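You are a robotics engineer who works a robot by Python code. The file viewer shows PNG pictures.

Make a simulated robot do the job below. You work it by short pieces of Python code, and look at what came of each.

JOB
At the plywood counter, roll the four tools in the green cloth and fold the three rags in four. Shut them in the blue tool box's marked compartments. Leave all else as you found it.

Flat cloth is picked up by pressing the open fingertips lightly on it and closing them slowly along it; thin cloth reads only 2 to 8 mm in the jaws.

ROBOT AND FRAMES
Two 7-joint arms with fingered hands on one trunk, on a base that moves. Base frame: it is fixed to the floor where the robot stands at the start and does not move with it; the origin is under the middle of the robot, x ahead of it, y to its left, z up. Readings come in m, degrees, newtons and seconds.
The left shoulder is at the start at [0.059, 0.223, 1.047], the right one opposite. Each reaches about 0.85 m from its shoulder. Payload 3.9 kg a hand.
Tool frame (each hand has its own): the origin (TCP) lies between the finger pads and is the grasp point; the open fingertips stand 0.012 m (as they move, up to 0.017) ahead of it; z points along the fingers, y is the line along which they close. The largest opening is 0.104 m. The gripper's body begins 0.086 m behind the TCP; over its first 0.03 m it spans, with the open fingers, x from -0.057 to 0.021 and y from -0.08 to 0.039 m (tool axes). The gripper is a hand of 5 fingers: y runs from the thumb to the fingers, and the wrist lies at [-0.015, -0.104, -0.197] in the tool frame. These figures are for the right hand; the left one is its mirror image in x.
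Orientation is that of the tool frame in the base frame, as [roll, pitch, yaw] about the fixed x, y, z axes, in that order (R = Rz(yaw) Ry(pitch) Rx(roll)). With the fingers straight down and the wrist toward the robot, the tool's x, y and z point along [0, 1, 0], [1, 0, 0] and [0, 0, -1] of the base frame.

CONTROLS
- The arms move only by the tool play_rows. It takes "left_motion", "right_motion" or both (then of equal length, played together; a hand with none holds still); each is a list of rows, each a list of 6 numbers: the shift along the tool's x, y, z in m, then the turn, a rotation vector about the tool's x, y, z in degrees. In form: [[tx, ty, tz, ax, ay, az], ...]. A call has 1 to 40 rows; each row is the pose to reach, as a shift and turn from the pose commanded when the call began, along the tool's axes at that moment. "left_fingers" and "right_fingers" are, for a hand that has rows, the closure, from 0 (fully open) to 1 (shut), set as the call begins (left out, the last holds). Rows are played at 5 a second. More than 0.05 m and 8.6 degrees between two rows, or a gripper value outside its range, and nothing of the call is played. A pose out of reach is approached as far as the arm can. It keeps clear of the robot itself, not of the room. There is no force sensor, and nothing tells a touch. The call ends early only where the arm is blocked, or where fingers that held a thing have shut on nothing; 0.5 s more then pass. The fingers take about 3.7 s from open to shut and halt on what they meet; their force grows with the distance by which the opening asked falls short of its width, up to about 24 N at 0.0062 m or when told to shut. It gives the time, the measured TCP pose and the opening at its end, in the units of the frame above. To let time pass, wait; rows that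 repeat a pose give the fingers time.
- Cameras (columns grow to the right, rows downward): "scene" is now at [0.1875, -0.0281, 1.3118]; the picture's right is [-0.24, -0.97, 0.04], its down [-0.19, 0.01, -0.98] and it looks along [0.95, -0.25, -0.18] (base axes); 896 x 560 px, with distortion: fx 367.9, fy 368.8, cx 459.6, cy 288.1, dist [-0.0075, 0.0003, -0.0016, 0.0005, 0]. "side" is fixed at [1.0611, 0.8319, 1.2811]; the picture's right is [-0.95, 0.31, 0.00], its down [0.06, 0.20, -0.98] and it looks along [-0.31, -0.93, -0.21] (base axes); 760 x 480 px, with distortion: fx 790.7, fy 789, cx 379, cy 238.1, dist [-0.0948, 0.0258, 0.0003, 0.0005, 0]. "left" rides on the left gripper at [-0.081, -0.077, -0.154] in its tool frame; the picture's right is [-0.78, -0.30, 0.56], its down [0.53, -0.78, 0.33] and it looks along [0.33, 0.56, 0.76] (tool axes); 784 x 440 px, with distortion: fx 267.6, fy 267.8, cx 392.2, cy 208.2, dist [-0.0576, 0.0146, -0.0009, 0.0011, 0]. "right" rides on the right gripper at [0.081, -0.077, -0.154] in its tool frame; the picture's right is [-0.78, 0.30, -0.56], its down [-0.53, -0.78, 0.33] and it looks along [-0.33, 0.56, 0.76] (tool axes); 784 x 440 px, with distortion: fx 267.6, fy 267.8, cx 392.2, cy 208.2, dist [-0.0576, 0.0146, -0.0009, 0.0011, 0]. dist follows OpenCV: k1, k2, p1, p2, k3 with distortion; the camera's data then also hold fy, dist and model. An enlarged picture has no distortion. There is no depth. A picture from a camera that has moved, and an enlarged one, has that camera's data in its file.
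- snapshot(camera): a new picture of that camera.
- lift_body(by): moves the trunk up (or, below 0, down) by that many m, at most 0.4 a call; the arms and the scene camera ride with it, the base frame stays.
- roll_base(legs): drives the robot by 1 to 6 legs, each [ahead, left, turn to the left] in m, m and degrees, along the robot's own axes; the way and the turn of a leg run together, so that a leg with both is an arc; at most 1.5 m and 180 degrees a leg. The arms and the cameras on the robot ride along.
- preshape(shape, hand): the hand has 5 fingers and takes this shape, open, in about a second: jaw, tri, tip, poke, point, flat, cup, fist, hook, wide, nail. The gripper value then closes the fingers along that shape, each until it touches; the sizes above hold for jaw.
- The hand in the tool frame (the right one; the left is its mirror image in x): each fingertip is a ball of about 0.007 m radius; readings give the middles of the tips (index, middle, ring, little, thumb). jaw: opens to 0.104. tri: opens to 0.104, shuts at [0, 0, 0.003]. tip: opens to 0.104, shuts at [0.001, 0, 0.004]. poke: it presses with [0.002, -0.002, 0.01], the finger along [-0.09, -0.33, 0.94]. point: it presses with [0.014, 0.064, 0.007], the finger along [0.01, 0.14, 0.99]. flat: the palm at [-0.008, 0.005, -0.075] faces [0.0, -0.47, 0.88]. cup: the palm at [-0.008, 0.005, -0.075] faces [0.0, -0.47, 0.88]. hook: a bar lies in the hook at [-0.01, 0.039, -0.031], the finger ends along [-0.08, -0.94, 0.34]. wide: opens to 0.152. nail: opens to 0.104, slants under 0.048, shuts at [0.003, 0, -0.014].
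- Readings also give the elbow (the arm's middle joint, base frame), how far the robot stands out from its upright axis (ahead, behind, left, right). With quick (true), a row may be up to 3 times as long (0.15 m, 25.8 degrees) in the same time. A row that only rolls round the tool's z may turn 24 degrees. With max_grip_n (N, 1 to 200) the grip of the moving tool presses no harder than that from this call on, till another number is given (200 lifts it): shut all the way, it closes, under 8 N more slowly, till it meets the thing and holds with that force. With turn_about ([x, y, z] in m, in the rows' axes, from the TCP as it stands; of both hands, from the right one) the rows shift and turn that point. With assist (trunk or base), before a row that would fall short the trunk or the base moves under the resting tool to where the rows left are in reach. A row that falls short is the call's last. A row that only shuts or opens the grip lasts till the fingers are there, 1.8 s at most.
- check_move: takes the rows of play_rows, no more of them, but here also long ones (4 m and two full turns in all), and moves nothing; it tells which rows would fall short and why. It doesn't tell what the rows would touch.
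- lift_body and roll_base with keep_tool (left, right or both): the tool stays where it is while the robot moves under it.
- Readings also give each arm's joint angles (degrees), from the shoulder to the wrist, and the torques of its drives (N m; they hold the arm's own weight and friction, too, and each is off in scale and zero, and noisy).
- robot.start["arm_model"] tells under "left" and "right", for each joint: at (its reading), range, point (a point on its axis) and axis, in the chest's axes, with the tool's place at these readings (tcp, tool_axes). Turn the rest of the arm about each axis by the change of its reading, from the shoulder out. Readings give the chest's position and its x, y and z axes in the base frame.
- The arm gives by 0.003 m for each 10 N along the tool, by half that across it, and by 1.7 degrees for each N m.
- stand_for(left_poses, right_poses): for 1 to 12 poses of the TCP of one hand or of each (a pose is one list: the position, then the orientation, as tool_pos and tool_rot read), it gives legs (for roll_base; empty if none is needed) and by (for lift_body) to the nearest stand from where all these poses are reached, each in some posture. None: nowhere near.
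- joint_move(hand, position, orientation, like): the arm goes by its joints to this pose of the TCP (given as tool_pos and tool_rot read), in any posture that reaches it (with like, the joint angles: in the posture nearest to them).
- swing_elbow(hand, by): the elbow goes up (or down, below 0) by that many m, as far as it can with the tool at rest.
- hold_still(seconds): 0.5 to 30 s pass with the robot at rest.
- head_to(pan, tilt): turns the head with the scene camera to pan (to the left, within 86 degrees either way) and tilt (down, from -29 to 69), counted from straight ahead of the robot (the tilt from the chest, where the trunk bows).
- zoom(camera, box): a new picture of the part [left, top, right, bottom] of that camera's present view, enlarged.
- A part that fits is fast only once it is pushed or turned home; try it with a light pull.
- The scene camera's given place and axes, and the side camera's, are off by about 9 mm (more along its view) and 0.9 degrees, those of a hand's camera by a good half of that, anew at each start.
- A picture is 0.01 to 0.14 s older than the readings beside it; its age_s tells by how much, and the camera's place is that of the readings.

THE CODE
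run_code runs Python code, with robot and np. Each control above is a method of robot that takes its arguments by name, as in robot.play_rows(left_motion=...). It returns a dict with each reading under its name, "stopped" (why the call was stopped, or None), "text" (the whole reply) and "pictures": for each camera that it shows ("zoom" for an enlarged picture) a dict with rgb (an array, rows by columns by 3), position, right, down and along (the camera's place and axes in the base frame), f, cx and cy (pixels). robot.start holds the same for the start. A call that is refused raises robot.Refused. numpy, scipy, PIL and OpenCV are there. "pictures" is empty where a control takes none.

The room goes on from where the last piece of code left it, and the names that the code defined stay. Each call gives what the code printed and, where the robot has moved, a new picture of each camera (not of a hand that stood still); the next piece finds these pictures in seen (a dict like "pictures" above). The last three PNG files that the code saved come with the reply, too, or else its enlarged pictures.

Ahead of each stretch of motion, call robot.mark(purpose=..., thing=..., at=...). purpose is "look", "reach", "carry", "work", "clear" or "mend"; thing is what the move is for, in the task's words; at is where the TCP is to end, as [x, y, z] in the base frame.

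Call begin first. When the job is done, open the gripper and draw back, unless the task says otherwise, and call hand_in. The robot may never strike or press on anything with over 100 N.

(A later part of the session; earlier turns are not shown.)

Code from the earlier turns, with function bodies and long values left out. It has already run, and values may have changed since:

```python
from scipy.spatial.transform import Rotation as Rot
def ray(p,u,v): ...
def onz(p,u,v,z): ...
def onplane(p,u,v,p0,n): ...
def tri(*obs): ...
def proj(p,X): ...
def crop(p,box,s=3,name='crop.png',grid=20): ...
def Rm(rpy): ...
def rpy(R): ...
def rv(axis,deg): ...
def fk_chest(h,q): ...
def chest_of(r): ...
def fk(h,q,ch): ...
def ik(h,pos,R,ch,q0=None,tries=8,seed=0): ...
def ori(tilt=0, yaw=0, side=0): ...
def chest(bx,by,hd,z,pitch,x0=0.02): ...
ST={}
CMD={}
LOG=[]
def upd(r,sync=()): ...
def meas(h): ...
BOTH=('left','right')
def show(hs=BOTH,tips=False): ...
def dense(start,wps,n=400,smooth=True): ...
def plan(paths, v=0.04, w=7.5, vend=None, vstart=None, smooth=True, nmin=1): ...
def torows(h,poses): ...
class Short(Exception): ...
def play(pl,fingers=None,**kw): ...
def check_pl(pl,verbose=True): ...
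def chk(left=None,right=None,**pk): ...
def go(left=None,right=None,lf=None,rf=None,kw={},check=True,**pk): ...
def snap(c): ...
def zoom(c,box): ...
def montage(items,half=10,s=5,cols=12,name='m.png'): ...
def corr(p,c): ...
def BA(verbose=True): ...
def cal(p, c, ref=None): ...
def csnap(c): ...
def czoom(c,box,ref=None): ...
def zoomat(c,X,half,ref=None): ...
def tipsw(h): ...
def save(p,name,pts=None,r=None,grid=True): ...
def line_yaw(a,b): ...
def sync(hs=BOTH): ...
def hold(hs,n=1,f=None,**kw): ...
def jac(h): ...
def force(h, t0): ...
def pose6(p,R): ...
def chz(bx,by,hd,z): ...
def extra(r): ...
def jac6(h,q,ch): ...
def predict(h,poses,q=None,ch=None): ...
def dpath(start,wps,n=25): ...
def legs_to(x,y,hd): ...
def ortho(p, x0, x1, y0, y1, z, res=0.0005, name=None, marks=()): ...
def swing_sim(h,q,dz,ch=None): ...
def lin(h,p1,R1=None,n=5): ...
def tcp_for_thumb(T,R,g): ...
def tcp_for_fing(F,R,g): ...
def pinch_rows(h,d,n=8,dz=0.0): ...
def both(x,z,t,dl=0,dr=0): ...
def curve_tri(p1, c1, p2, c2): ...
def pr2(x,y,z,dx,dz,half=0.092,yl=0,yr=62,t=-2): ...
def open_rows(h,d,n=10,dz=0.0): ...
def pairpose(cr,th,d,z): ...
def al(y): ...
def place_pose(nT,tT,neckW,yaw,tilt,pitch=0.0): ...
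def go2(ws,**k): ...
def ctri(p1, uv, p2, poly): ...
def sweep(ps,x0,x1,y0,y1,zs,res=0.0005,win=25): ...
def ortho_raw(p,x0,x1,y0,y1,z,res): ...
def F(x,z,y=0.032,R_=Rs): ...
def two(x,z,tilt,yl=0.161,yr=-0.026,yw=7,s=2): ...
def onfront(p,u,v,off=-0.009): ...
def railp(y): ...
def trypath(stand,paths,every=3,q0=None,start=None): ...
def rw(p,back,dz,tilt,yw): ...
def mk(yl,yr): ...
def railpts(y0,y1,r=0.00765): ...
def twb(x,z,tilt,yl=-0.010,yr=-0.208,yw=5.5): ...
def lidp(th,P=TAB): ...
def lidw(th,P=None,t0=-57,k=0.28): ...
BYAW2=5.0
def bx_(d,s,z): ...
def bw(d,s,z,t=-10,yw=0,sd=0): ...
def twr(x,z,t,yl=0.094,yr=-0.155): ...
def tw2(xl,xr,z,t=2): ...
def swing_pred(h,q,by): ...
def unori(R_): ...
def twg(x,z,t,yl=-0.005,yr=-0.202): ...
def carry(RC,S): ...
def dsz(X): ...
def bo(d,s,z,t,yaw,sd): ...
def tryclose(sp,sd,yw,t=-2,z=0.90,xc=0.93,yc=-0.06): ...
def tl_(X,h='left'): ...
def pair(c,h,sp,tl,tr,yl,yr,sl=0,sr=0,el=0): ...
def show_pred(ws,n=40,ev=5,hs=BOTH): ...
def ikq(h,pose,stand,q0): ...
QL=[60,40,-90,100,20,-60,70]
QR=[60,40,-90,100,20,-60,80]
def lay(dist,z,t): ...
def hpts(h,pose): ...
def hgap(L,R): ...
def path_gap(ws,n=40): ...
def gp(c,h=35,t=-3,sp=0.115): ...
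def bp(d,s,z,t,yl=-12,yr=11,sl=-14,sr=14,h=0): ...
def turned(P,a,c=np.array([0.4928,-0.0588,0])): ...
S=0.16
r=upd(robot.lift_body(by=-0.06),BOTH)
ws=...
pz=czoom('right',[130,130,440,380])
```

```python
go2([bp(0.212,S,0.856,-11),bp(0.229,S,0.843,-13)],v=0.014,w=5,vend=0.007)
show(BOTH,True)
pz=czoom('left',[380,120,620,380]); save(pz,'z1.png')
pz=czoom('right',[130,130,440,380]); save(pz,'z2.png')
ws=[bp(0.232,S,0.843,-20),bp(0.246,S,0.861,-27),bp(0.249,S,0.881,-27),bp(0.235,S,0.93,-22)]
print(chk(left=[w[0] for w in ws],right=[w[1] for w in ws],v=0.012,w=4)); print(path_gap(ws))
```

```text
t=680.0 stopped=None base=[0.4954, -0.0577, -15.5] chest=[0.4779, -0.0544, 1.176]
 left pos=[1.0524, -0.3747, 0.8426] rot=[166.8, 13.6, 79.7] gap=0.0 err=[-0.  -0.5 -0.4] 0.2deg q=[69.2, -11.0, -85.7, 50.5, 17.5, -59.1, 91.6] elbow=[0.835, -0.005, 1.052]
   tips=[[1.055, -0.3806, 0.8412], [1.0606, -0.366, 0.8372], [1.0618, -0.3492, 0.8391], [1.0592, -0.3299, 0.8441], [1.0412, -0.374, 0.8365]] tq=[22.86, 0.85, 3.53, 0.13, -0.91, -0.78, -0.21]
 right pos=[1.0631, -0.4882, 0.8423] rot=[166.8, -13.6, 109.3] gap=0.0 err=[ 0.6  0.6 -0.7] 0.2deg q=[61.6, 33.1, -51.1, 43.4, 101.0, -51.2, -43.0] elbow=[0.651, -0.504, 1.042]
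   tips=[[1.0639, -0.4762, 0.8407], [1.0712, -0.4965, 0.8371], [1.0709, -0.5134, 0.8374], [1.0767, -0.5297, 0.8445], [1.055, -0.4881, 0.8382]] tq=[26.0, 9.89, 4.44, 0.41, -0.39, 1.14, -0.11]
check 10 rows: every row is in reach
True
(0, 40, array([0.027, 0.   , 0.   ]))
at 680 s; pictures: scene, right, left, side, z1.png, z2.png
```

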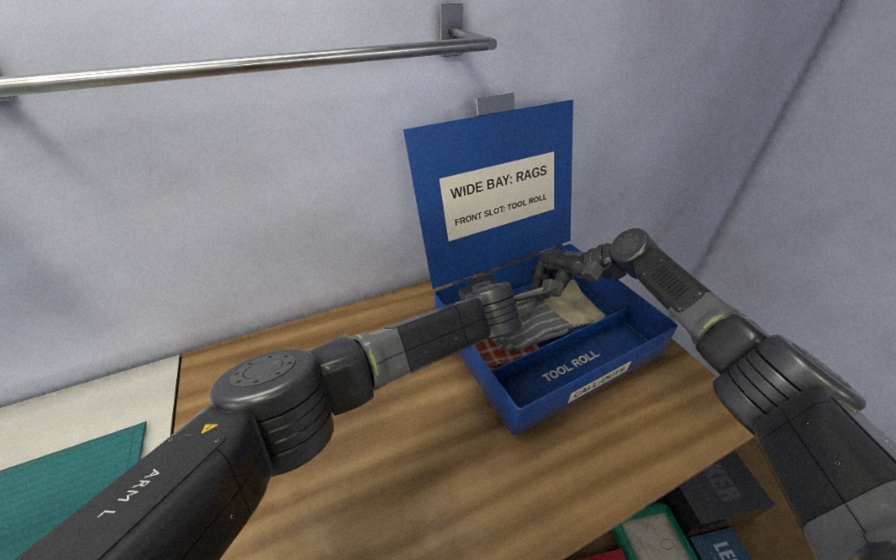

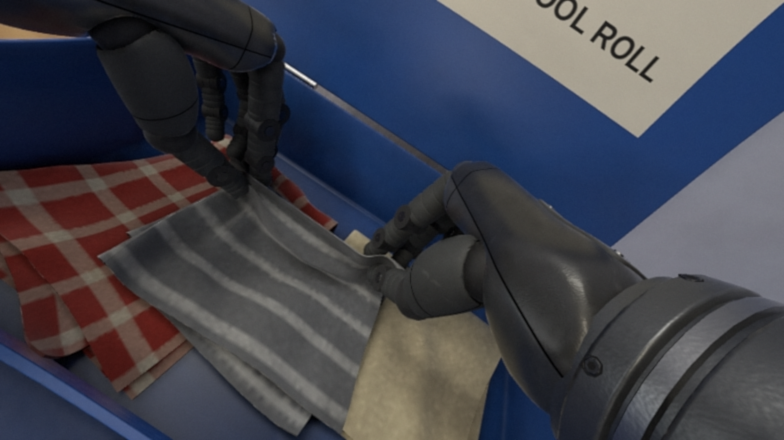

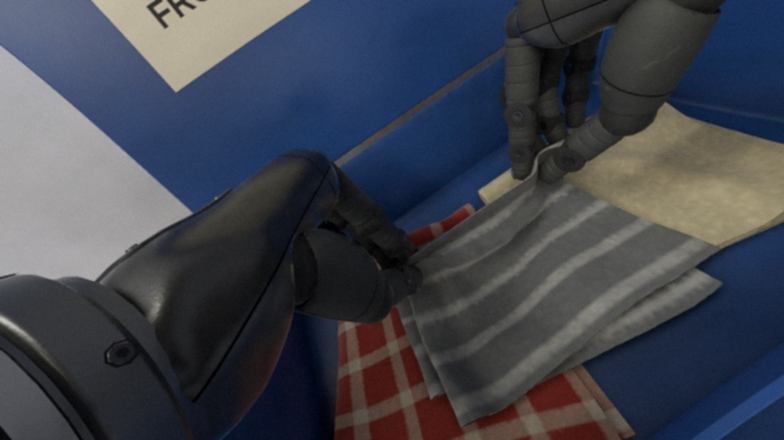

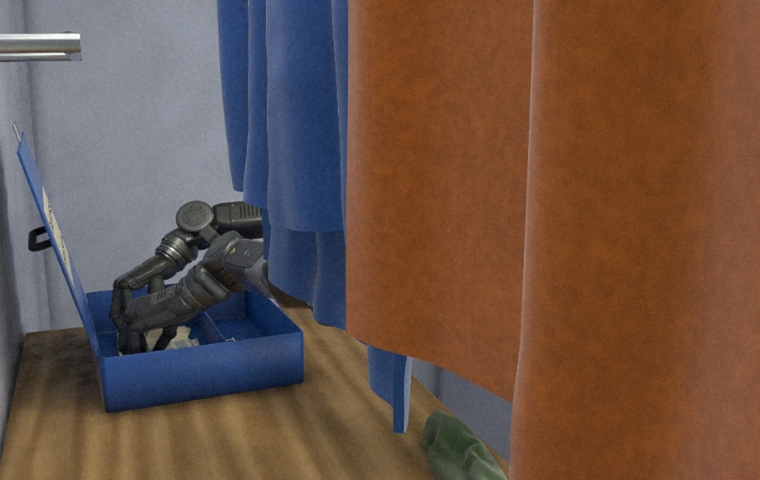

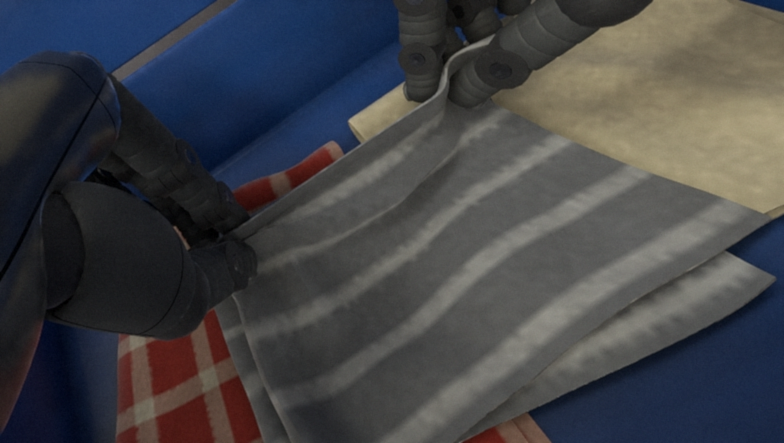

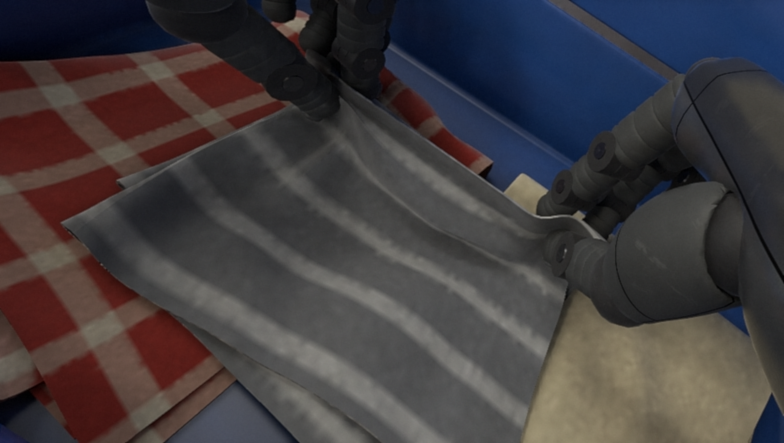

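```python
robot.mark(purpose='clear',thing='grey rag',at=list(map(float,bx_(0.22,S,0.95))))
go2([bp(0.234,S,0.841,-21)],lf=0.80,rf=0.80,v=0.004,w=2.5,nmin=4)
go2([bp(0.247,S,0.850,-27),bp(0.251,S,0.875,-27),bp(0.235,S,0.92,-22),bp(0.20,S,0.965,-16)],v=0.02,w=4,vstart=0.006,vend=0.02)
show(BOTH,False)
pz=czoom('left',[330,120,680,440]); save(pz,'z1.png')
pz=czoom('right',[130,130,480,440]); save(pz,'z2.png')
```

```text
t=684.6 stopped=None base=[0.4954, -0.0577, -15.5] chest=[0.4774, -0.0545, 1.1761]
 left pos=[1.0256, -0.3723, 0.9636] rot=[163.4, 13.3, 79.5] gap=0.02 err=[ 2.1  4.5 -1.4] 0.5deg q=[81.1, -6.6, -85.6, 69.2, 24.7, -74.9, 94.0] elbow=[0.864, 0.012, 1.114]
 right pos=[1.034, -0.4908, 0.9658] rot=[163.5, -13.2, 109.9] gap=0.0215 err=[0.4 0.5 0.8] 0.3deg q=[66.0, 46.4, -51.9, 66.5, 99.1, -53.9, -25.2] elbow=[0.604, -0.553, 1.081]
at 685 s; pictures: scene, right, left, side, z1.png, z2.png
```

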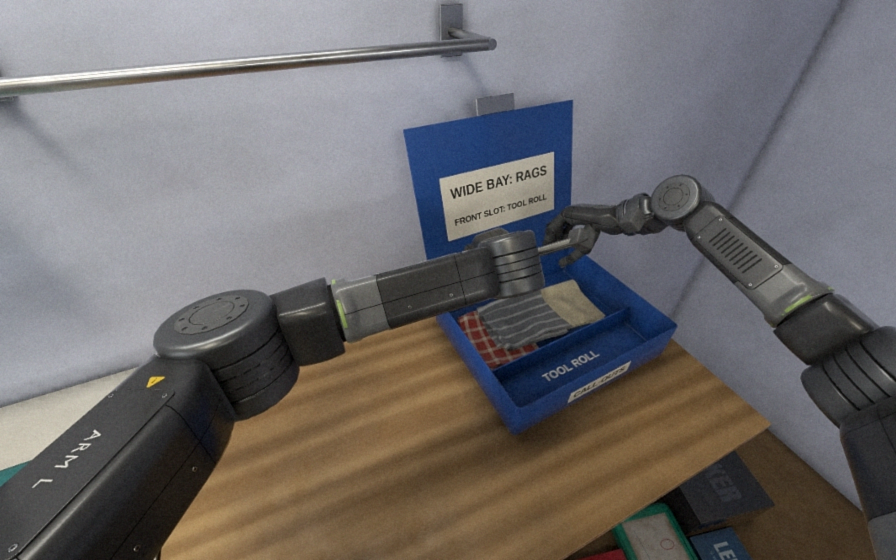

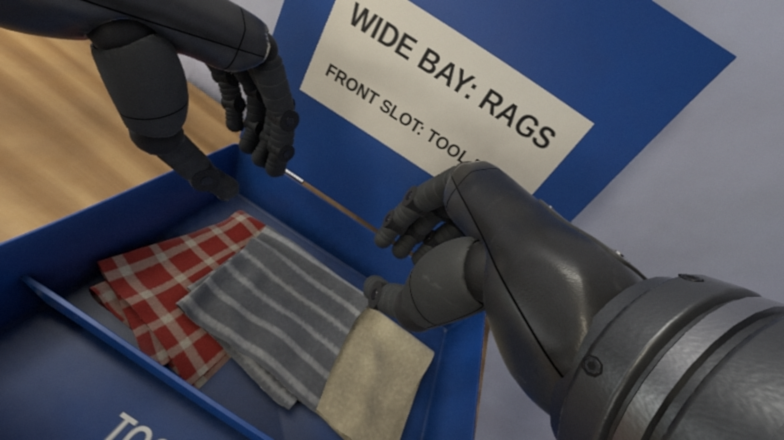

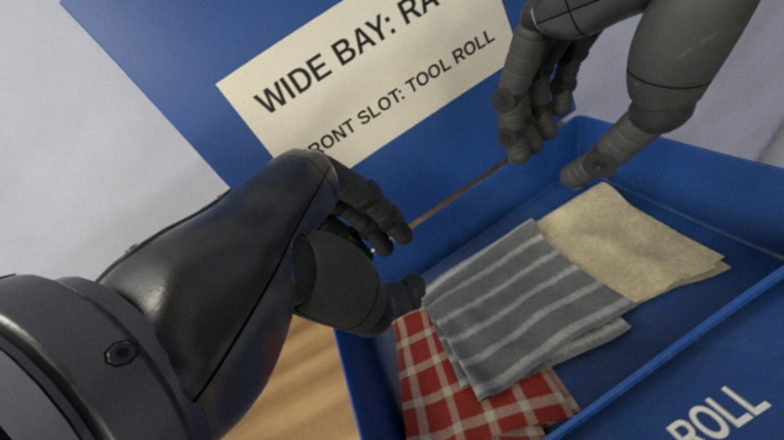

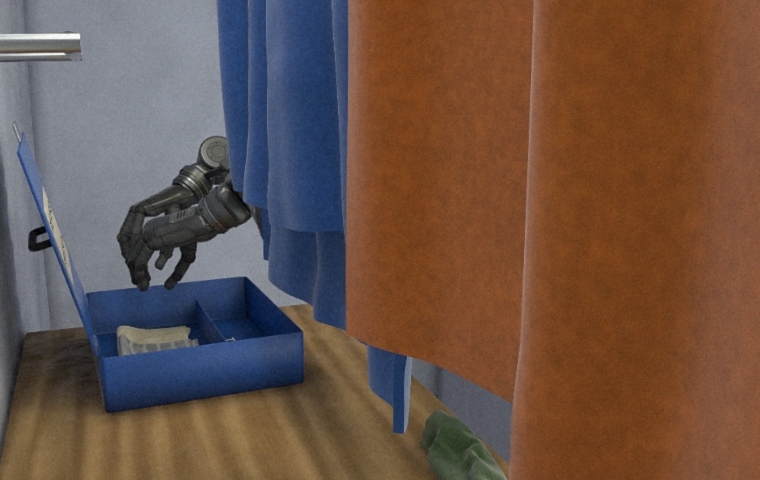

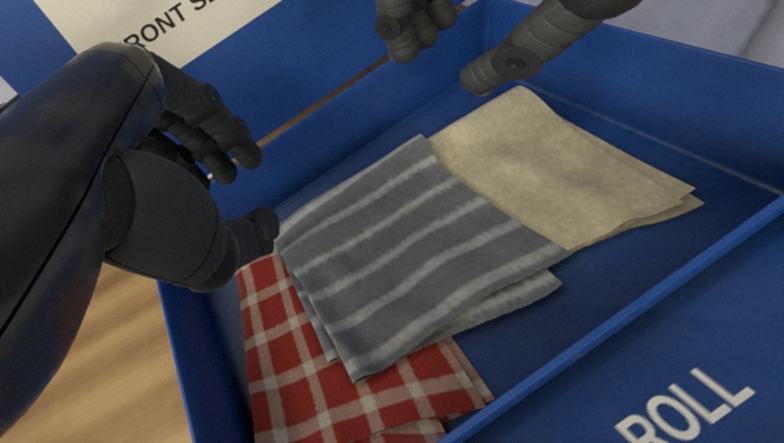

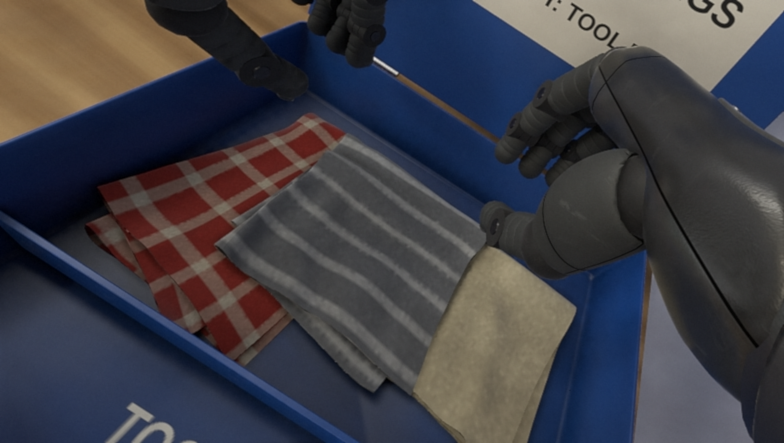

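```python
mk=[bx_(d,s,0.82) for d in (0.097,0.293) for s in (0,0.355)]
ortho(czoom('left',[330,120,760,440]),0.88,1.16,-0.66,-0.26,0.818,0.0005,'o1.png',marks=mk)
ortho(czoom('right',[60,130,480,440]),0.88,1.16,-0.66,-0.26,0.818,0.0005,'o2.png',marks=mk)
pz=zoomat('scene',bx_(0.19,0.17,0.82),85); save(pz,'z3.png')
```

```text
at 685 s; pictures: o1.png, o2.png, z3.png
```

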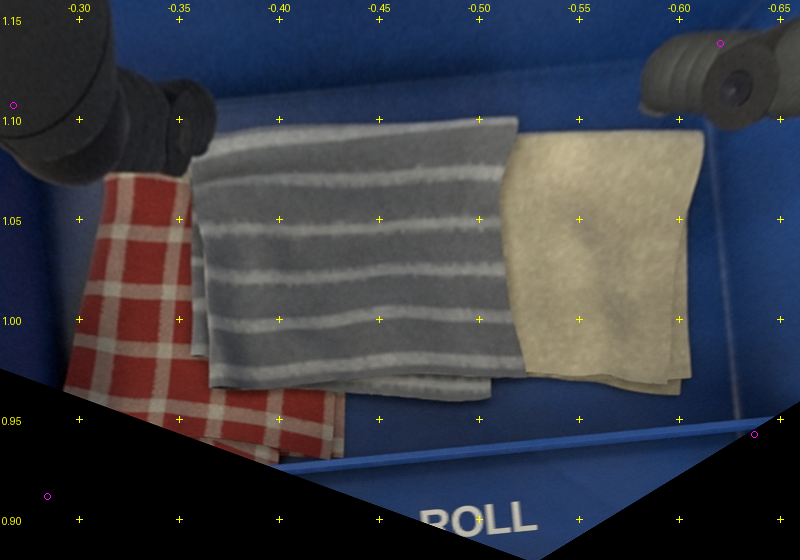

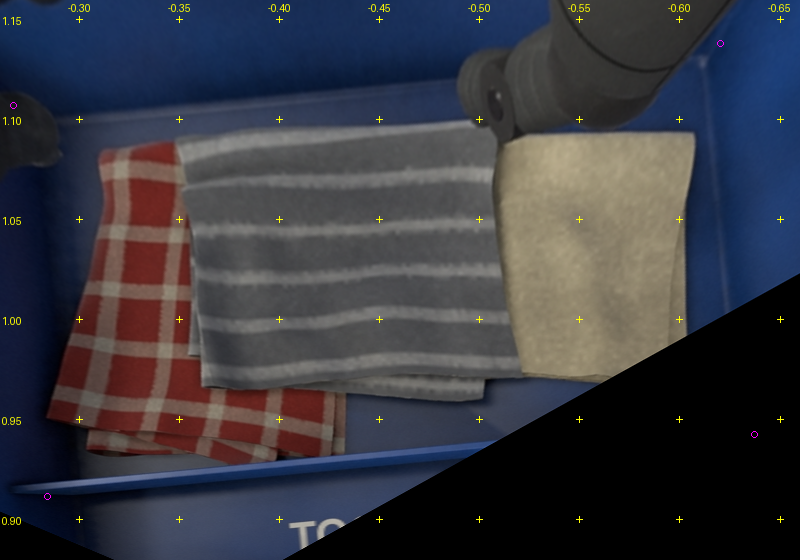

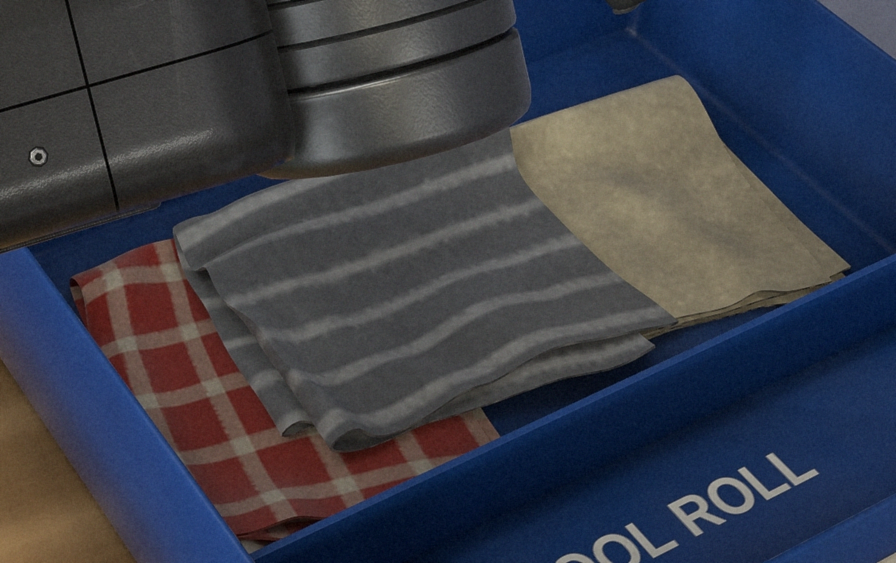

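```python
import re
print(len(LOG))
def parse(t):
    d={}
    for l in t.split('\n'):
        if ':' in l:
            k,v=l.split(':',1); d[k]=v.strip()
    return d
import ast
for i,t in enumerate(LOG):
    d=parse(t)
    try:
        L=np.array(ast.literal_eval(d['left_tool_pos'].split(']')[0]+']')); R_=np.array(ast.literal_eval(d['right_tool_pos'].split(']')[0]+']'))
    except Exception as e:
        if i==0: print(t)
        continue
    if abs(L[0]-R_[0])<0.03 and 0.16<L[1]-R_[1]<0.26 and L[0]<0.95 and L[2]<0.93:
        lo=unori(Rot.from_euler('xyz',ast.literal_eval(d['left_tool_rot'].split(']')[0]+']'),degrees=True).as_matrix()); ro=unori(Rot.from_euler('xyz',ast.literal_eval(d['right_tool_rot'].split(']')[0]+']'),degrees=True).as_matrix())
        print(i,d['time'],L,lo,d['left_finger_gap'],R_,ro,d['right_finger_gap'],d['robot x, y, heading'],d['chest position'])
```

```text
157, 0.9] [0.3359, 0.0193, 1.2371]
77 239.4 [0.9078 0.1607 0.8129] [ -0.2 -16.1   0.2] 0.0348 [ 0.914  -0.0368  0.812 ] [ 0.3 11.9  0.3] 0.0255 [0.366, 0.0157, 0.9] [0.3364, 0.0197, 1.237]
78 240.7 [0.9045 0.164  0.8598] [  0.2 -16.1   0.2] 0.0459 [ 0.9114 -0.0409  0.86  ] [ 0.2 12.   0.2] 0.0366 [0.366, 0.0157, 0.9] [0.3385, 0.0197, 1.236]
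83 249.5 [0.7592 0.2918 0.8995] [ -0.2 -10.1   0. ] 0.0459 [0.7882 0.0479 0.8181] [ 5.   4.  -0.2] 0.0059 [0.366, 0.0157, 0.9] [0.3367, 0.0212, 1.2366]
84 251.9 [0.7593 0.2919 0.8995] [ -0.2 -10.    0. ] 0.0459 [0.7888 0.0467 0.8173] [ 5.1  4.1 -0.1] 0.0289 [0.366, 0.0157, 0.9] [0.3368, 0.0211, 1.2365]
85 253.0 [0.7593 0.292  0.8994] [ -0.2 -10.    0. ] 0.0459 [0.7889 0.0435 0.8569] [ 5.1  4.  -0.1] 0.0289 [0.366, 0.0157, 0.9] [0.3368, 0.0212, 1.2365]
125 315.1 [0.7032 0.1749 0.8384] [-2.2 -6.1  0.2] 0.0385 [ 0.6974 -0.0229  0.8392] [-2.   8.1 -0.1] 0.0348 [0.366, 0.0157, 0.9] [0.3364, 0.0199, 1.2374]
126 316.0 [0.7037 0.1745 0.8141] [-2.2 -6.1  0.2] 0.0385 [ 0.6952 -0.0211  0.8151] [-2.   8.2 -0.1] 0.0348 [0.366, 0.0157, 0.9] [0.3363, 0.02, 1.2374]
127 316.9 [0.7034 0.1737 0.8129] [-2.  -6.2  0.1] 0.0392 [ 0.6949 -0.0212  0.8125] [-1.9  8.2 -0. ] 0.0366 [0.366, 0.0157, 0.9] [0.3349, 0.0197, 1.2375]
128 319.4 [0.721  0.1725 0.8113] [-2.1 -6.2  0.2] 0.0 [ 0.7122 -0.0177  0.8133] [-1.9  8.2  0.1] 0.0 [0.3661, 0.0157, 0.9] [0.3348, 0.0199, 1.2376]
129 321.9 [0.775  0.1764 0.8571] [22.1 -6.1  0. ] 0.0004 [ 0.7727 -0.0227  0.8583] [21.8  7.8  0.1] 0.0 [0.366, 0.0157, 0.9] [0.3378, 0.0198, 1.2376]
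133 328.4 [0.7424 0.1496 0.8137] [-2.1  7.8 -0.4] 0.0 [ 0.7717 -0.0231  0.8584] [21.7  7.8  0.1] 0.0 [0.366, 0.0157, 0.9] [0.3358, 0.0194, 1.2364]
134 330.7 [0.7799 0.1584 0.8496] [20. -4. -8.] 0.0 [ 0.7774 -0.023   0.8576] [22.2  5.1  8.1] 0.0 [0.366, 0.0157, 0.9] [0.3375, 0.0198, 1.2376]
135 333.1 [0.8461 0.1609 0.8337] [37.9 -3.3 -8.2] 0.0 [ 0.8463 -0.0248  0.836 ] [37.9  3.2  8.1] 0.0 [0.366, 0.0157, 0.9] [0.3385, 0.0197, 1.2373]
136 334.5 [0.8567 0.1629 0.8182] [21.8 -5.1 -4.8] 0.0 [ 0.8559 -0.027   0.8189] [22.2  5.   5.2] 0.0 [0.366, 0.0157, 0.9] [0.3382, 0.0196, 1.2361]
137 335.4 [0.856  0.1633 0.8133] [21.8 -5.1 -4.8] 0.0 [ 0.8559 -0.0266  0.8136] [22.3  5.   5.2] 0.0 [0.366, 0.0157, 0.9] [0.3374, 0.0196, 1.2363]
138 336.7 [0.8311 0.1623 0.8133] [21.7 -5.1 -5. ] 0.0 [ 0.8314 -0.0261  0.8136] [22.2  5.   5.2] 0.0 [0.366, 0.0157, 0.9] [0.3376, 0.0196, 1.2374]
139 338.5 [0.8351 0.1623 0.8226] [21.5 -5.3 -4.9] 0.0396 [ 0.8355 -0.0265  0.8222] [21.6  5.   5.2] 0.0389 [0.3661, 0.0157, 0.9] [0.3371, 0.0196, 1.2374]
140 339.6 [0.8418 0.1671 0.8653] [13.9 -5.7 -2.9] 0.0366 [ 0.8425 -0.0309  0.8655] [14.   5.9  3.1] 0.037 [0.366, 0.0157, 0.9] [0.338, 0.0198, 1.2368]
141 341.9 [0.9218 0.1602 0.8148] [-0.2 -3.1 -2. ] 0.0366 [ 0.9375 -0.0327  0.8158] [0.  5.2 2.2] 0.037 [0.366, 0.0157, 0.9] [0.3383, 0.0198, 1.2374]
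142 342.7 [0.922  0.1602 0.8125] [-0.3 -3.1 -2. ] 0.037 [ 0.9364 -0.0335  0.8118] [-0.2  5.2  2.2] 0.0374 [0.366, 0.0157, 0.9] [0.337, 0.0196, 1.2375]
143 345.1 [0.904  0.1606 0.8128] [-0.4 -3.1 -2. ] 0.0 [ 0.9186 -0.0342  0.8126] [-0.2  5.2  2.2] 0.0 [0.366, 0.0157, 0.9] [0.3372, 0.0197, 1.2373]
144 347.1 [0.8846 0.1593 0.841 ] [-8.3 -5.  -1.8] 0.0 [ 0.8978 -0.0334  0.8471] [-8.   7.2  2. ] 0.0 [0.366, 0.0157, 0.9] [0.3378, 0.0197, 1.2368]
145 351.0 [0.7842 0.1605 0.8409] [-33.  -8.  -2.] 0.0 [ 0.7851 -0.0341  0.8459] [-32.8   8.1   1.9] 0.0 [0.366, 0.0157, 0.9] [0.3363, 0.0198, 1.237]
146 353.4 [0.7427 0.1603 0.8169] [-32.3  -7.8  -2.2] 0.0 [ 0.7392 -0.0338  0.8167] [-31.9   8.    2. ] 0.0 [0.366, 0.0157, 0.9] [0.3358, 0.0198, 1.2368]
147 355.4 [0.7502 0.1579 0.8263] [-32.3  -7.9  -2.2] 0.0374 [ 0.7474 -0.0326  0.8255] [-32.    7.9   2.1] 0.037 [0.366, 0.0157, 0.9] [0.3359, 0.0196, 1.2368]
148 356.9 [0.7271 0.1705 0.8745] [-22.2  -8.1  -1.7] 0.0355 [ 0.7248 -0.045   0.8753] [-21.9   8.1   1.9] 0.0355 [0.366, 0.0157, 0.9] [0.3359, 0.0198, 1.2372]
152 366.2 [0.7343 0.3098 0.9197] [-18.4  -8.3   0.2] 0.0355 [0.7211 0.1091 0.8278] [ 4. 10.  4.] 0.0703 [0.366, 0.0157, 0.9] [0.3359, 0.0216, 1.2365]
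164 394.9 [0.7827 0.1708 0.8139] [-0.2 -3.9 -0.9] 0.0599 [ 0.7811 -0.0368  0.8152] [0.  5.2 0.9] 0.0736 [0.366, 0.0157, 0.9] [0.3369, 0.0198, 1.2375]
165 395.8 [0.7832 0.1712 0.8121] [-0.1 -3.9 -1. ] 0.0603 [ 0.7811 -0.0371  0.812 ] [-0.1  5.2  0.9] 0.074 [0.366, 0.0157, 0.9] [0.3363, 0.0197, 1.2376]
166 402.0 [0.7834 0.1666 0.8132] [-0.3 -3.9 -0.9] 0.0 [ 0.7812 -0.0319  0.8126] [-0.1  5.2  0.8] 0.0 [0.366, 0.0157, 0.9] [0.336, 0.0197, 1.2367]
167 403.8 [0.7829 0.1632 0.8385] [-0.1 -5.1 -2. ] 0.0 [ 0.7814 -0.0283  0.8387] [0.1 6.1 2.1] 0.0 [0.366, 0.0157, 0.9] [0.3371, 0.0196, 1.2367]
168 405.9 [0.7829 0.1613 0.8879] [-22.1  -6.9  -1.8] 0.0 [ 0.7822 -0.0253  0.8887] [-22.1   7.    2.1] 0.0 [0.366, 0.0157, 0.9] [0.3368, 0.0198, 1.2365]
169 408.6 [0.7386 0.1631 0.8498] [-22.1  -7.   -1.7] 0.0 [ 0.7377 -0.0276  0.851 ] [-22.    6.9   2.2] 0.0 [0.366, 0.0157, 0.9] [0.3362, 0.0199, 1.2364]
170 410.7 [0.6977 0.1656 0.821 ] [-0.2 -6.8 -2.1] 0.0 [ 0.6972 -0.031   0.8223] [0.2 6.8 2.1] 0.0 [0.366, 0.0157, 0.9] [0.3365, 0.0198, 1.2371]
171 412.2 [0.7038 0.1672 0.8158] [ 3.9 -7.2 -1.8] 0.0 [ 0.7028 -0.0323  0.8166] [3.7 6.8 1.9] 0.0 [0.366, 0.0157, 0.9] [0.3364, 0.0198, 1.2372]
172 415.0 [0.7032 0.1671 0.8183] [ 3.9 -7.2 -1.8] 0.0518 [ 0.7026 -0.0324  0.8192] [3.7 6.8 1.9] 0.0518 [0.366, 0.0157, 0.9] [0.3364, 0.0199, 1.2372]
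173 417.1 [0.7067 0.1978 0.8933] [-7.9 -7.  -1.8] 0.0518 [ 0.7064 -0.0615  0.8951] [-7.9  6.9  2. ] 0.0518 [0.366, 0.0157, 0.9] [0.3361, 0.0199, 1.2367]
180 442.5 [ 0.8148 -0.0106  0.821 ] [-27.2  -5.5   0.1] 0.003 [ 0.8156 -0.2078  0.8208] [-27.2   5.7  -0.2] 0.0 [0.4309, -0.0591, -2.2] [0.3993, -0.0545, 1.2372]
181 445.1 [ 0.8168 -0.0111  0.8261] [-27.1  -5.4   0.1] 0.0389 [ 0.8183 -0.207   0.8252] [-27.1   5.7  -0.2] 0.0385 [0.4309, -0.0591, -2.2] [0.3993, -0.0545, 1.2372]
182 446.6 [0.7889 0.0014 0.8803] [-24.   -5.9  -0. ] 0.0381 [ 0.7823 -0.2154  0.8749] [-33.9   5.7   0.2] 0.0374 [0.4309, -0.0591, -2.2] [0.3994, -0.0546, 1.2358]
210 519.5 [0.9027 0.0936 0.8214] [-26.8  -0.8  -0.3] 0.0 [ 0.9052 -0.1542  0.8215] [-26.9   2.    0.1] 0.0 [0.4928, -0.0588, -2.1] [0.4668, -0.0548, 1.2375]
211 521.4 [0.909  0.0947 0.8247] [-26.8  -1.   -0.2] 0.0396 [ 0.9104 -0.1545  0.8241] [-26.6   2.2  -0.1] 0.0389 [0.4928, -0.0588, -2.1] [0.4662, -0.0547, 1.2375]
212 523.6 [0.879  0.0947 0.868 ] [-15.1  -1.   -0.3] 0.0377 [ 0.8823 -0.1548  0.8675] [-14.9   2.   -0.1] 0.0385 [0.4928, -0.0588, -2.1] [0.4669, -0.0548, 1.237]
213 525.8 [0.8728 0.0665 0.8166] [ 2. -3.  0.] 0.0377 [ 0.8809 -0.1354  0.816 ] [ 2.1  2.9 -0.2] 0.0385 [0.4928, -0.0588, -2.1] [0.4673, -0.0548, 1.2373]
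214 527.5 [0.8603 0.0663 0.8165] [ 2. -3.  0.] 0.0377 [ 0.8545 -0.1353  0.8165] [ 2.1  3.  -0.2] 0.0385 [0.4928, -0.0588, -2.1] [0.4671, -0.0549, 1.2376]
215 532.1 [0.9057 0.1906 0.9266] [-20.7 -10.1  -0.2] 0.0377 [ 0.9226 -0.0313  0.8281] [-0.3 91.   0.2] 0.0592 [0.4928, -0.0588, -2.1] [0.4674, -0.0532, 1.2361]
216 533.3 [0.9052 0.1903 0.9266] [-20.8 -10.1  -0.2] 0.0377 [ 0.9255 -0.0306  0.8124] [-0.1 91.   0.3] 0.0596 [0.4928, -0.0588, -2.1] [0.4667, -0.0535, 1.237]
217 536.7 [0.905  0.19   0.9266] [-20.8 -10.1  -0.2] 0.0377 [ 0.9256 -0.031   0.8133] [ 0.2 91.   0.2] 0.0 [0.4928, -0.0588, -2.1] [0.4664, -0.0537, 1.2369]
218 539.6 [0.905  0.1905 0.926 ] [-20.7 -10.   -0.2] 0.0377 [ 0.9207 -0.0517  0.9794] [-19.6  49.9  -0. ] 0.0 [0.4928, -0.0588, -2.1] [0.4668, -0.054, 1.236]
229 574.7 [ 0.8482 -0.0044  0.8203] [-26.8  -5.4  -0. ] 0.0015 [ 0.8505 -0.2019  0.8204] [-26.7   5.7  -0.2] 0.0 [0.4928, -0.0588, -2.1] [0.4661, -0.0559, 1.2366]
230 577.5 [ 0.8545 -0.0051  0.826 ] [-26.8  -5.3  -0.2] 0.0374 [ 0.8566 -0.2006  0.825 ] [-26.8   5.6  -0. ] 0.0385 [0.4928, -0.0588, -2.1] [0.4655, -0.0556, 1.2366]
231 579.0 [ 0.8273 -0.0045  0.8687] [-17.   -6.2   0.2] 0.0374 [ 0.8296 -0.2017  0.8684] [-16.9   5.9  -0. ] 0.0377 [0.4928, -0.0588, -2.1] [0.4665, -0.0558, 1.2364]
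at 685 s; pictures: none, as the robot has not moved
```

```python
def rp(c,h=0,t=0,sp=0.20,y=7,s=2,el=0): return pair(c,h,sp,t,t,h-y,h+y,-s,s,el)
def sp_(d,s,z,t,sp=0.195,y=7,sd=2): return rp(bx_(d,s,z),BYAW2,t,sp,y,sd)
qL=ST['left_joint angles']; qR=ST['right_joint angles']
print('pickup')
for st in ((0.366,0.016,0,1.176),(0.34,0.016,0,1.176),(0.32,0.016,0,1.176),(0.34,0.03,-5,1.176)):
    print(st)
    for P in (rp([0.70,0.067,0.811]),rp([0.72,0.067,0.93],0,-10),rp([0.80,0.04,0.98],8,-10)):
        print('    ',ikq('left',P[0],st,QL),ikq('right',P[1],st,QR))
print('place')
for st in ((0.495,-0.06,-15,1.176),(0.495,-0.06,-20,1.176),(0.495,-0.06,-25,1.176),(0.46,-0.06,-20,1.176),(0.46,-0.06,-25,1.176)):
    print(st)
    for P in (sp_(0.12,0.178,0.96,-15),sp_(0.06,0.178,0.89,0),sp_(0.05,0.178,0.83,6)):
        print('    ',ikq('left',P[0],st,QL),ikq('right',P[1],st,QR))
```

```text
pickup
(0.366, 0.016, 0, 1.176)
     ([54, 55, -90, 138, 14, -77, 84], np.float64(0.0)) ([57, 33, -93, 131, 15, -91, 90], np.float64(0.0))
     ([65, 56, -80, 144, 24, -84, 80], np.float64(0.028)) ([68, 32, -85, 142, 22, -104, 90], np.float64(0.0))
     ([75, 44, -75, 138, 35, -97, 84], np.float64(0.0)) ([81, 43, -80, 130, 40, -79, 73], np.float64(0.0))
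(0.34, 0.016, 0, 1.176)
     ([56, 54, -89, 134, 18, -74, 82], np.float64(0.0)) ([59, 34, -92, 128, 18, -87, 88], np.float64(0.0))
     ([68, 57, -81, 144, 26, -83, 80], np.float64(0.004)) ([70, 33, -84, 138, 24, -99, 88], np.float64(0.0))
     ([76, 44, -75, 133, 36, -93, 82], np.float64(0.0)) ([82, 42, -80, 124, 41, -76, 70], np.float64(0.0))
(0.32, 0.016, 0, 1.176)
     ([58, 53, -88, 130, 20, -72, 80], np.float64(0.0)) ([60, 34, -91, 124, 20, -85, 87], np.float64(0.0))
     ([69, 56, -81, 141, 27, -81, 79], np.float64(0.0)) ([71, 34, -84, 135, 25, -95, 86], np.float64(0.0))
     ([77, 43, -75, 129, 36, -91, 80], np.float64(0.0)) ([82, 41, -80, 120, 42, -73, 68], np.float64(0.0))
(0.34, 0.03, -5, 1.176)
     ([54, 57, -89, 136, 15, -78, 86], np.float64(0.0)) ([60, 32, -92, 126, 19, -84, 85], np.float64(0.0))
     ([66, 58, -80, 144, 24, -85, 83], np.float64(0.02)) ([71, 32, -85, 136, 25, -94, 85], np.float64(0.0))
     ([75, 47, -74, 136, 35, -97, 85], np.float64(0.0)) ([82, 38, -81, 121, 42, -73, 66], np.float64(0.0))
place
(0.495, -0.06, -15, 1.176)
     ([75, -17, -80, 73, 15, -102, 90], np.float64(0.0)) ([86, 70, -89, 88, 103, -33, -18], np.float64(0.0))
     ([68, -19, -80, 71, 24, -101, 93], np.float64(0.0)) ([82, 71, -91, 90, 96, -42, -12], np.float64(0.0))
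     ([63, -19, -81, 65, 25, -94, 92], np.float64(0.0)) ([79, 67, -95, 85, 94, -41, -12], np.float64(0.0))
(0.495, -0.06, -20, 1.176)
     ([75, -12, -79, 78, 16, -106, 92], np.float64(0.0)) ([86, 62, -88, 83, 104, -34, -19], np.float64(0.0))
     ([68, -14, -79, 76, 24, -104, 95], np.float64(0.0)) ([83, 63, -91, 86, 96, -43, -14], np.float64(0.0))
     ([64, -14, -80, 70, 25, -97, 95], np.float64(0.0)) ([79, 59, -94, 81, 95, -43, -14], np.float64(0.0))
(0.495, -0.06, -25, 1.176)
     ([75, -6, -78, 83, 16, -109, 93], np.float64(0.0)) ([85, 53, -86, 78, 105, -36, -22], np.float64(0.0))
     ([68, -8, -78, 80, 25, -107, 98], np.float64(0.0)) ([83, 55, -90, 81, 97, -45, -16], np.float64(0.0))
     ([63, -8, -79, 75, 26, -100, 98], np.float64(0.0)) ([79, 51, -93, 75, 95, -45, -16], np.float64(0.0))
(0.46, -0.06, -20, 1.176)
     ([77, -10, -79, 73, 17, -100, 89], np.float64(0.0)) ([85, 55, -86, 75, 105, -36, -22], np.float64(0.0))
     ([70, -12, -78, 71, 26, -99, 92], np.float64(0.0)) ([83, 57, -89, 78, 97, -45, -16], np.float64(0.0))
     ([66, -13, -79, 66, 27, -93, 92], np.float64(0.0)) ([79, 53, -92, 73, 96, -45, -17], np.float64(0.0))
(0.46, -0.06, -25, 1.176)
     ([76, -4, -78, 79, 17, -104, 91], np.float64(0.0)) ([84, 47, -84, 69, 105, -38, -25], np.float64(0.0))
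     ([70, -6, -77, 77, 26, -102, 95], np.float64(0.0)) ([83, 48, -88, 72, 98, -46, -18], np.float64(0.0))
     ([65, -7, -78, 71, 28, -95, 95], np.float64(0.0)) ([79, 44, -90, 66, 97, -47, -20], np.float64(0.0))
at 685 s; pictures: none, as the robot has not moved
```

```python
robot.mark(purpose='reach',thing='tool roll',at=[0.70,0.067,0.811])
r=upd(robot.roll_base(legs=legs_to(0.33,0.016,0)),BOTH); print(r['stopped'])
show(BOTH,False)
```

```text
None
t=686.8 stopped=None base=[0.3276, 0.0182, -0.2] chest=[0.3117, 0.0161, 1.1761]
 left pos=[0.9247, -0.1444, 0.9636] rot=[163.3, 13.3, 95.0] gap=0.02 err=[0. 0. 0.] 0.0deg q=[81.0, -6.6, -85.6, 69.2, 24.6, -75.0, 94.0] elbow=[0.667, 0.184, 1.114]
 right pos=[0.9648, -0.2562, 0.9658] rot=[163.3, -13.2, 125.4] gap=0.0215 err=[0. 0. 0.] 0.0deg q=[65.9, 46.3, -51.9, 66.4, 99.2, -53.9, -25.4] elbow=[0.567, -0.431, 1.081]
at 687 s; pictures: scene, right, left, side
```

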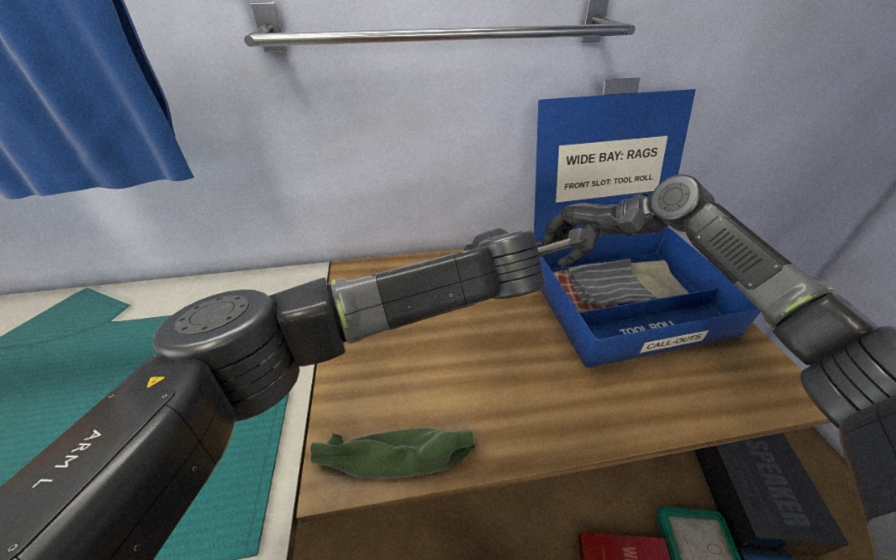

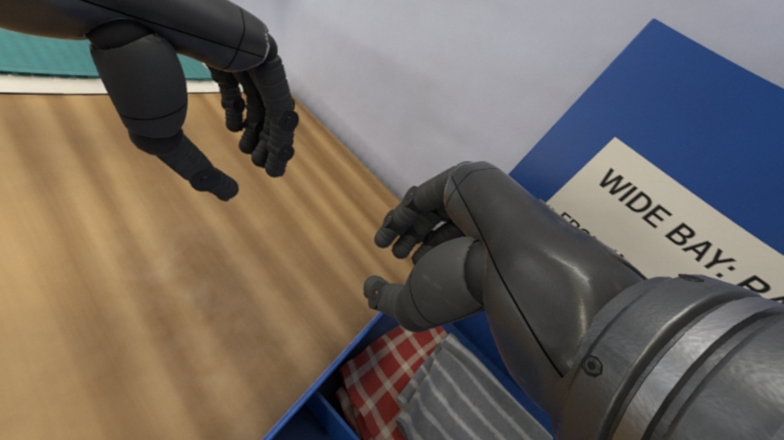

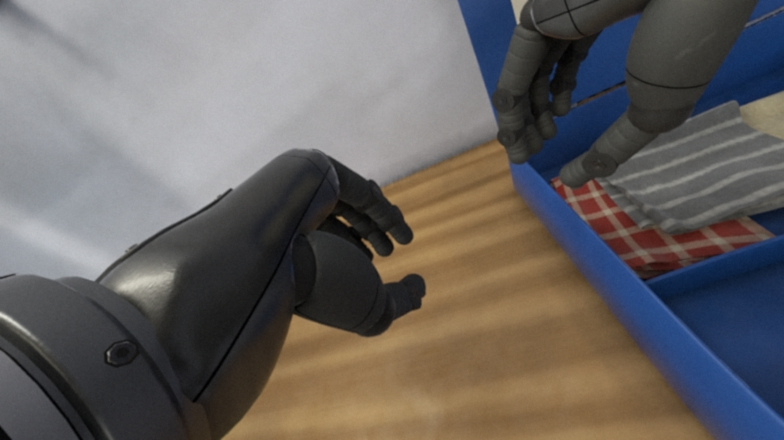

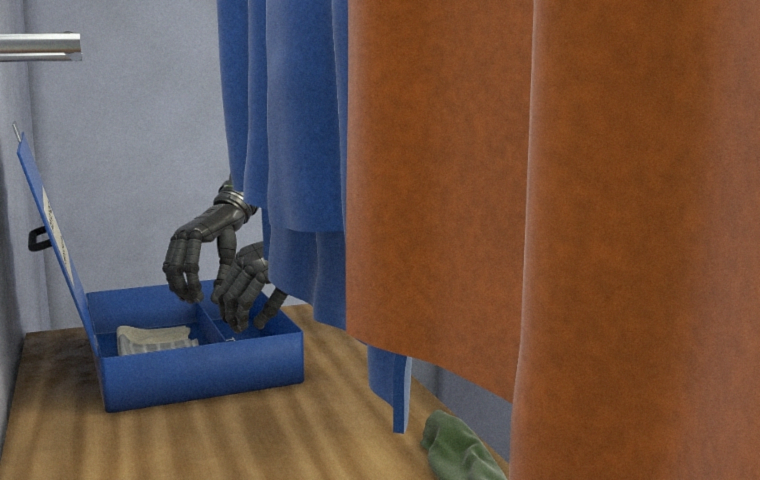

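```python
pz=zoomat('scene',[0.70,0.067,0.82],100); save(pz,'z1.png')
ortho(pz,0.60,0.80,-0.10,0.24,0.818,0.0004,'o1.png')
pz2=zoomat('side',[0.70,0.03,0.82],75); save(pz2,'z2.png')
```

```text
at 687 s; pictures: z1.png, o1.png, z2.png
```

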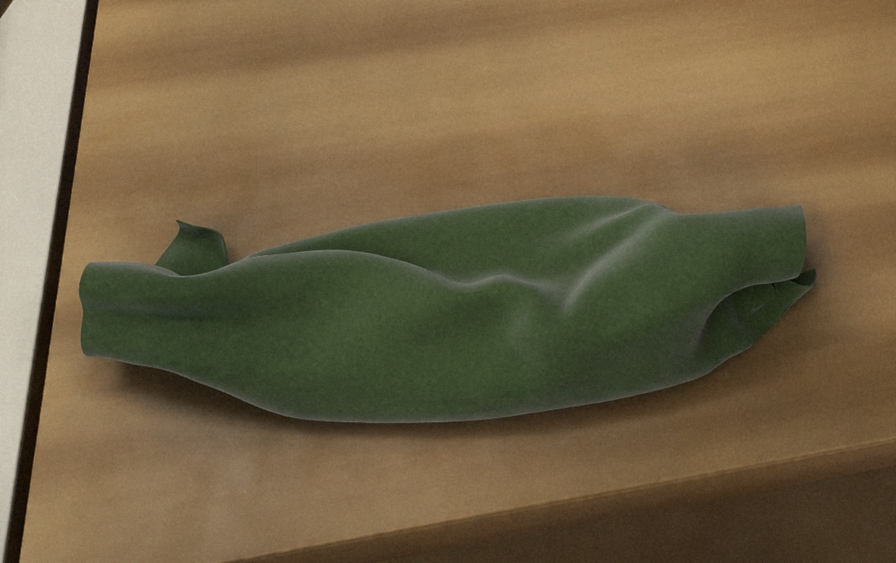

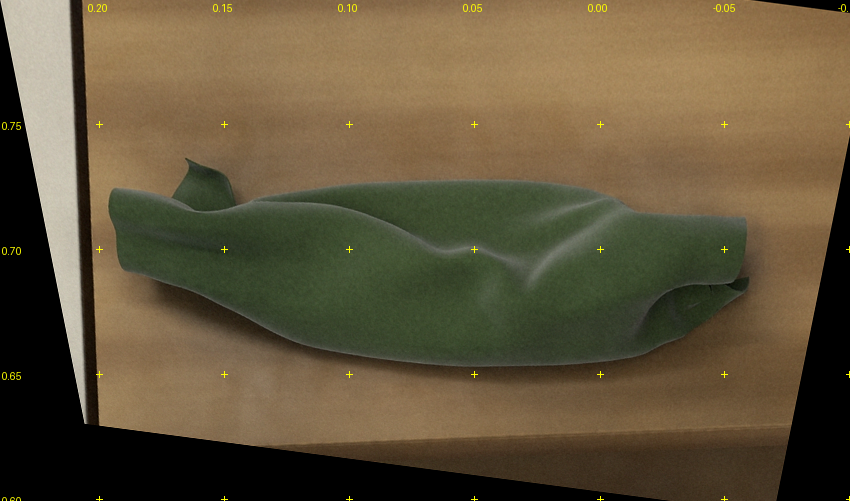

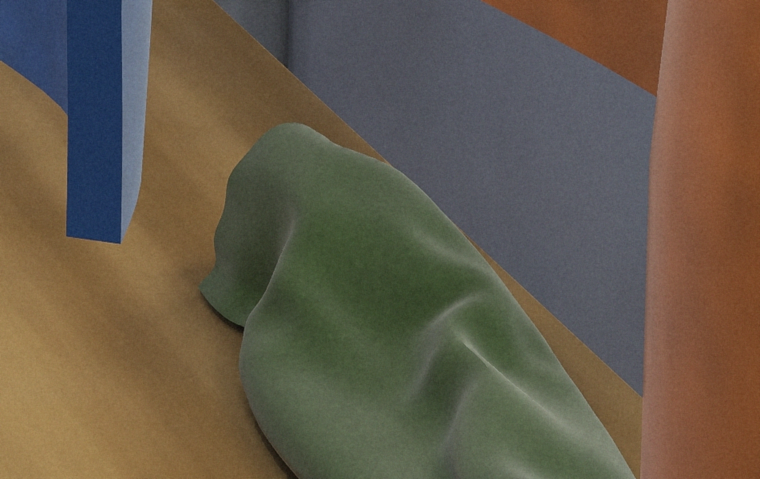

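```python
Lg=lambda z,y=0.171,x=0.704,t=0:(np.array([x,y,z]),ori(t,-5,-2))
Rg=lambda z,y=-0.037,x=0.694,t=0:(np.array([x,y,z]),ori(t,5,2))
m1=((np.array([0.80,0.06,0.93]),ori(-6,-3,-7)),(np.array([0.81,-0.115,0.93]),ori(-5,15,7)))
ws=[m1,(Lg(0.89,x=0.712),Rg(0.89,x=0.702)),(Lg(0.862),Rg(0.862))]
print(path_gap(ws)); show_pred(ws,n=20,ev=5)
ok=chk(left=[w[0] for w in ws],right=[w[1] for w in ws],v=0.04)
if ok:
    go2(ws,lf=0.33,rf=0.33,v=0.04)
    show(BOTH,True)
    ortho(csnap('left'),0.62,0.80,0.05,0.24,0.812,0.0004,'o1.png',marks=[Lg(0)[0]])
    ortho(csnap('right'),0.62,0.80,-0.10,0.09,0.812,0.0004,'o2.png',marks=[Rg(0)[0]])
```

```text
(39, 40, array([0.02, 0.  , 0.  ]))
left
    [ 81.  -7. -86.  68.  25. -75.  94.] [0.668 0.18  1.113] [ 0.764 -0.107  1.115] 0.0
    [ 80.  12. -86.  96.  30. -80.  91.] [0.668 0.291 1.107] [ 0.727 -0.006  1.118] 0.0
    [ 78.  30. -86. 115.  35. -80.  87.] [0.637 0.387 1.106] [0.686 0.088 1.114] 0.0
    [ 76.  49. -88. 131.  37. -78.  83.] [0.571 0.477 1.113] [0.632 0.18  1.103] 0.0
    [ 70.  55. -93. 135.  29. -76.  84.] [0.542 0.496 1.097] [0.602 0.202 1.059] 0.0
right
    [ 66.  46. -52.  66. 100. -54. -26.] [ 0.569 -0.431  1.08 ] [ 0.867 -0.389  1.117] 0.0
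    [ 64.  54. -61.  97.  72. -49.  17.] [ 0.539 -0.459  1.085] [ 0.788 -0.29   1.12 ] 0.0
    [ 62.  50. -64. 116.  48. -65.  50.] [ 0.548 -0.446  1.07 ] [ 0.712 -0.195  1.115] 0.0
    [ 60.  38. -71. 129.  33. -89.  73.] [ 0.583 -0.391  1.035] [ 0.629 -0.099  1.102] 0.0
    [ 55.  33. -78. 131.  23. -96.  81.] [ 0.58  -0.366  1.004] [ 0.592 -0.068  1.059] 0.0
check 13 rows: every row is in reach
t=689.8 stopped=None base=[0.3277, 0.0181, -0.2] chest=[0.3101, 0.0193, 1.1759]
 left pos=[0.704, 0.1731, 0.8617] rot=[-180.0, 2.2, 84.8] gap=0.0696 err=[-0.   2.1 -0.3] 0.3deg q=[69.4, 55.1, -92.2, 134.9, 29.4, -75.6, 83.3] elbow=[0.538, 0.499, 1.095]
   tips=[[0.7454, 0.163, 0.8579], [0.7469, 0.18, 0.8575], [0.7483, 0.1981, 0.8595], [0.7519, 0.2128, 0.8732], [0.6614, 0.1764, 0.8585]] tq=[15.24, 1.74, 5.4, 1.9, -0.63, 0.13, 0.1]
 right pos=[0.6927, -0.0351, 0.8624] rot=[-179.8, -1.8, 95.1] gap=0.0684 err=[-1.3  1.9  0.4] 0.3deg q=[54.4, 32.3, -77.4, 130.5, 23.0, -96.4, 80.1] elbow=[0.579, -0.363, 1.002]
   tips=[[0.7341, -0.0248, 0.8586], [0.7355, -0.0422, 0.8574], [0.737, -0.0591, 0.8612], [0.7395, -0.0742, 0.8739], [0.6496, -0.0391, 0.8596]] tq=[15.97, 0.88, 4.34, 1.54, -0.69, 0.29, 0.03]
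at 690 s; pictures: scene, right, left, side, o1.png, o2.png
```

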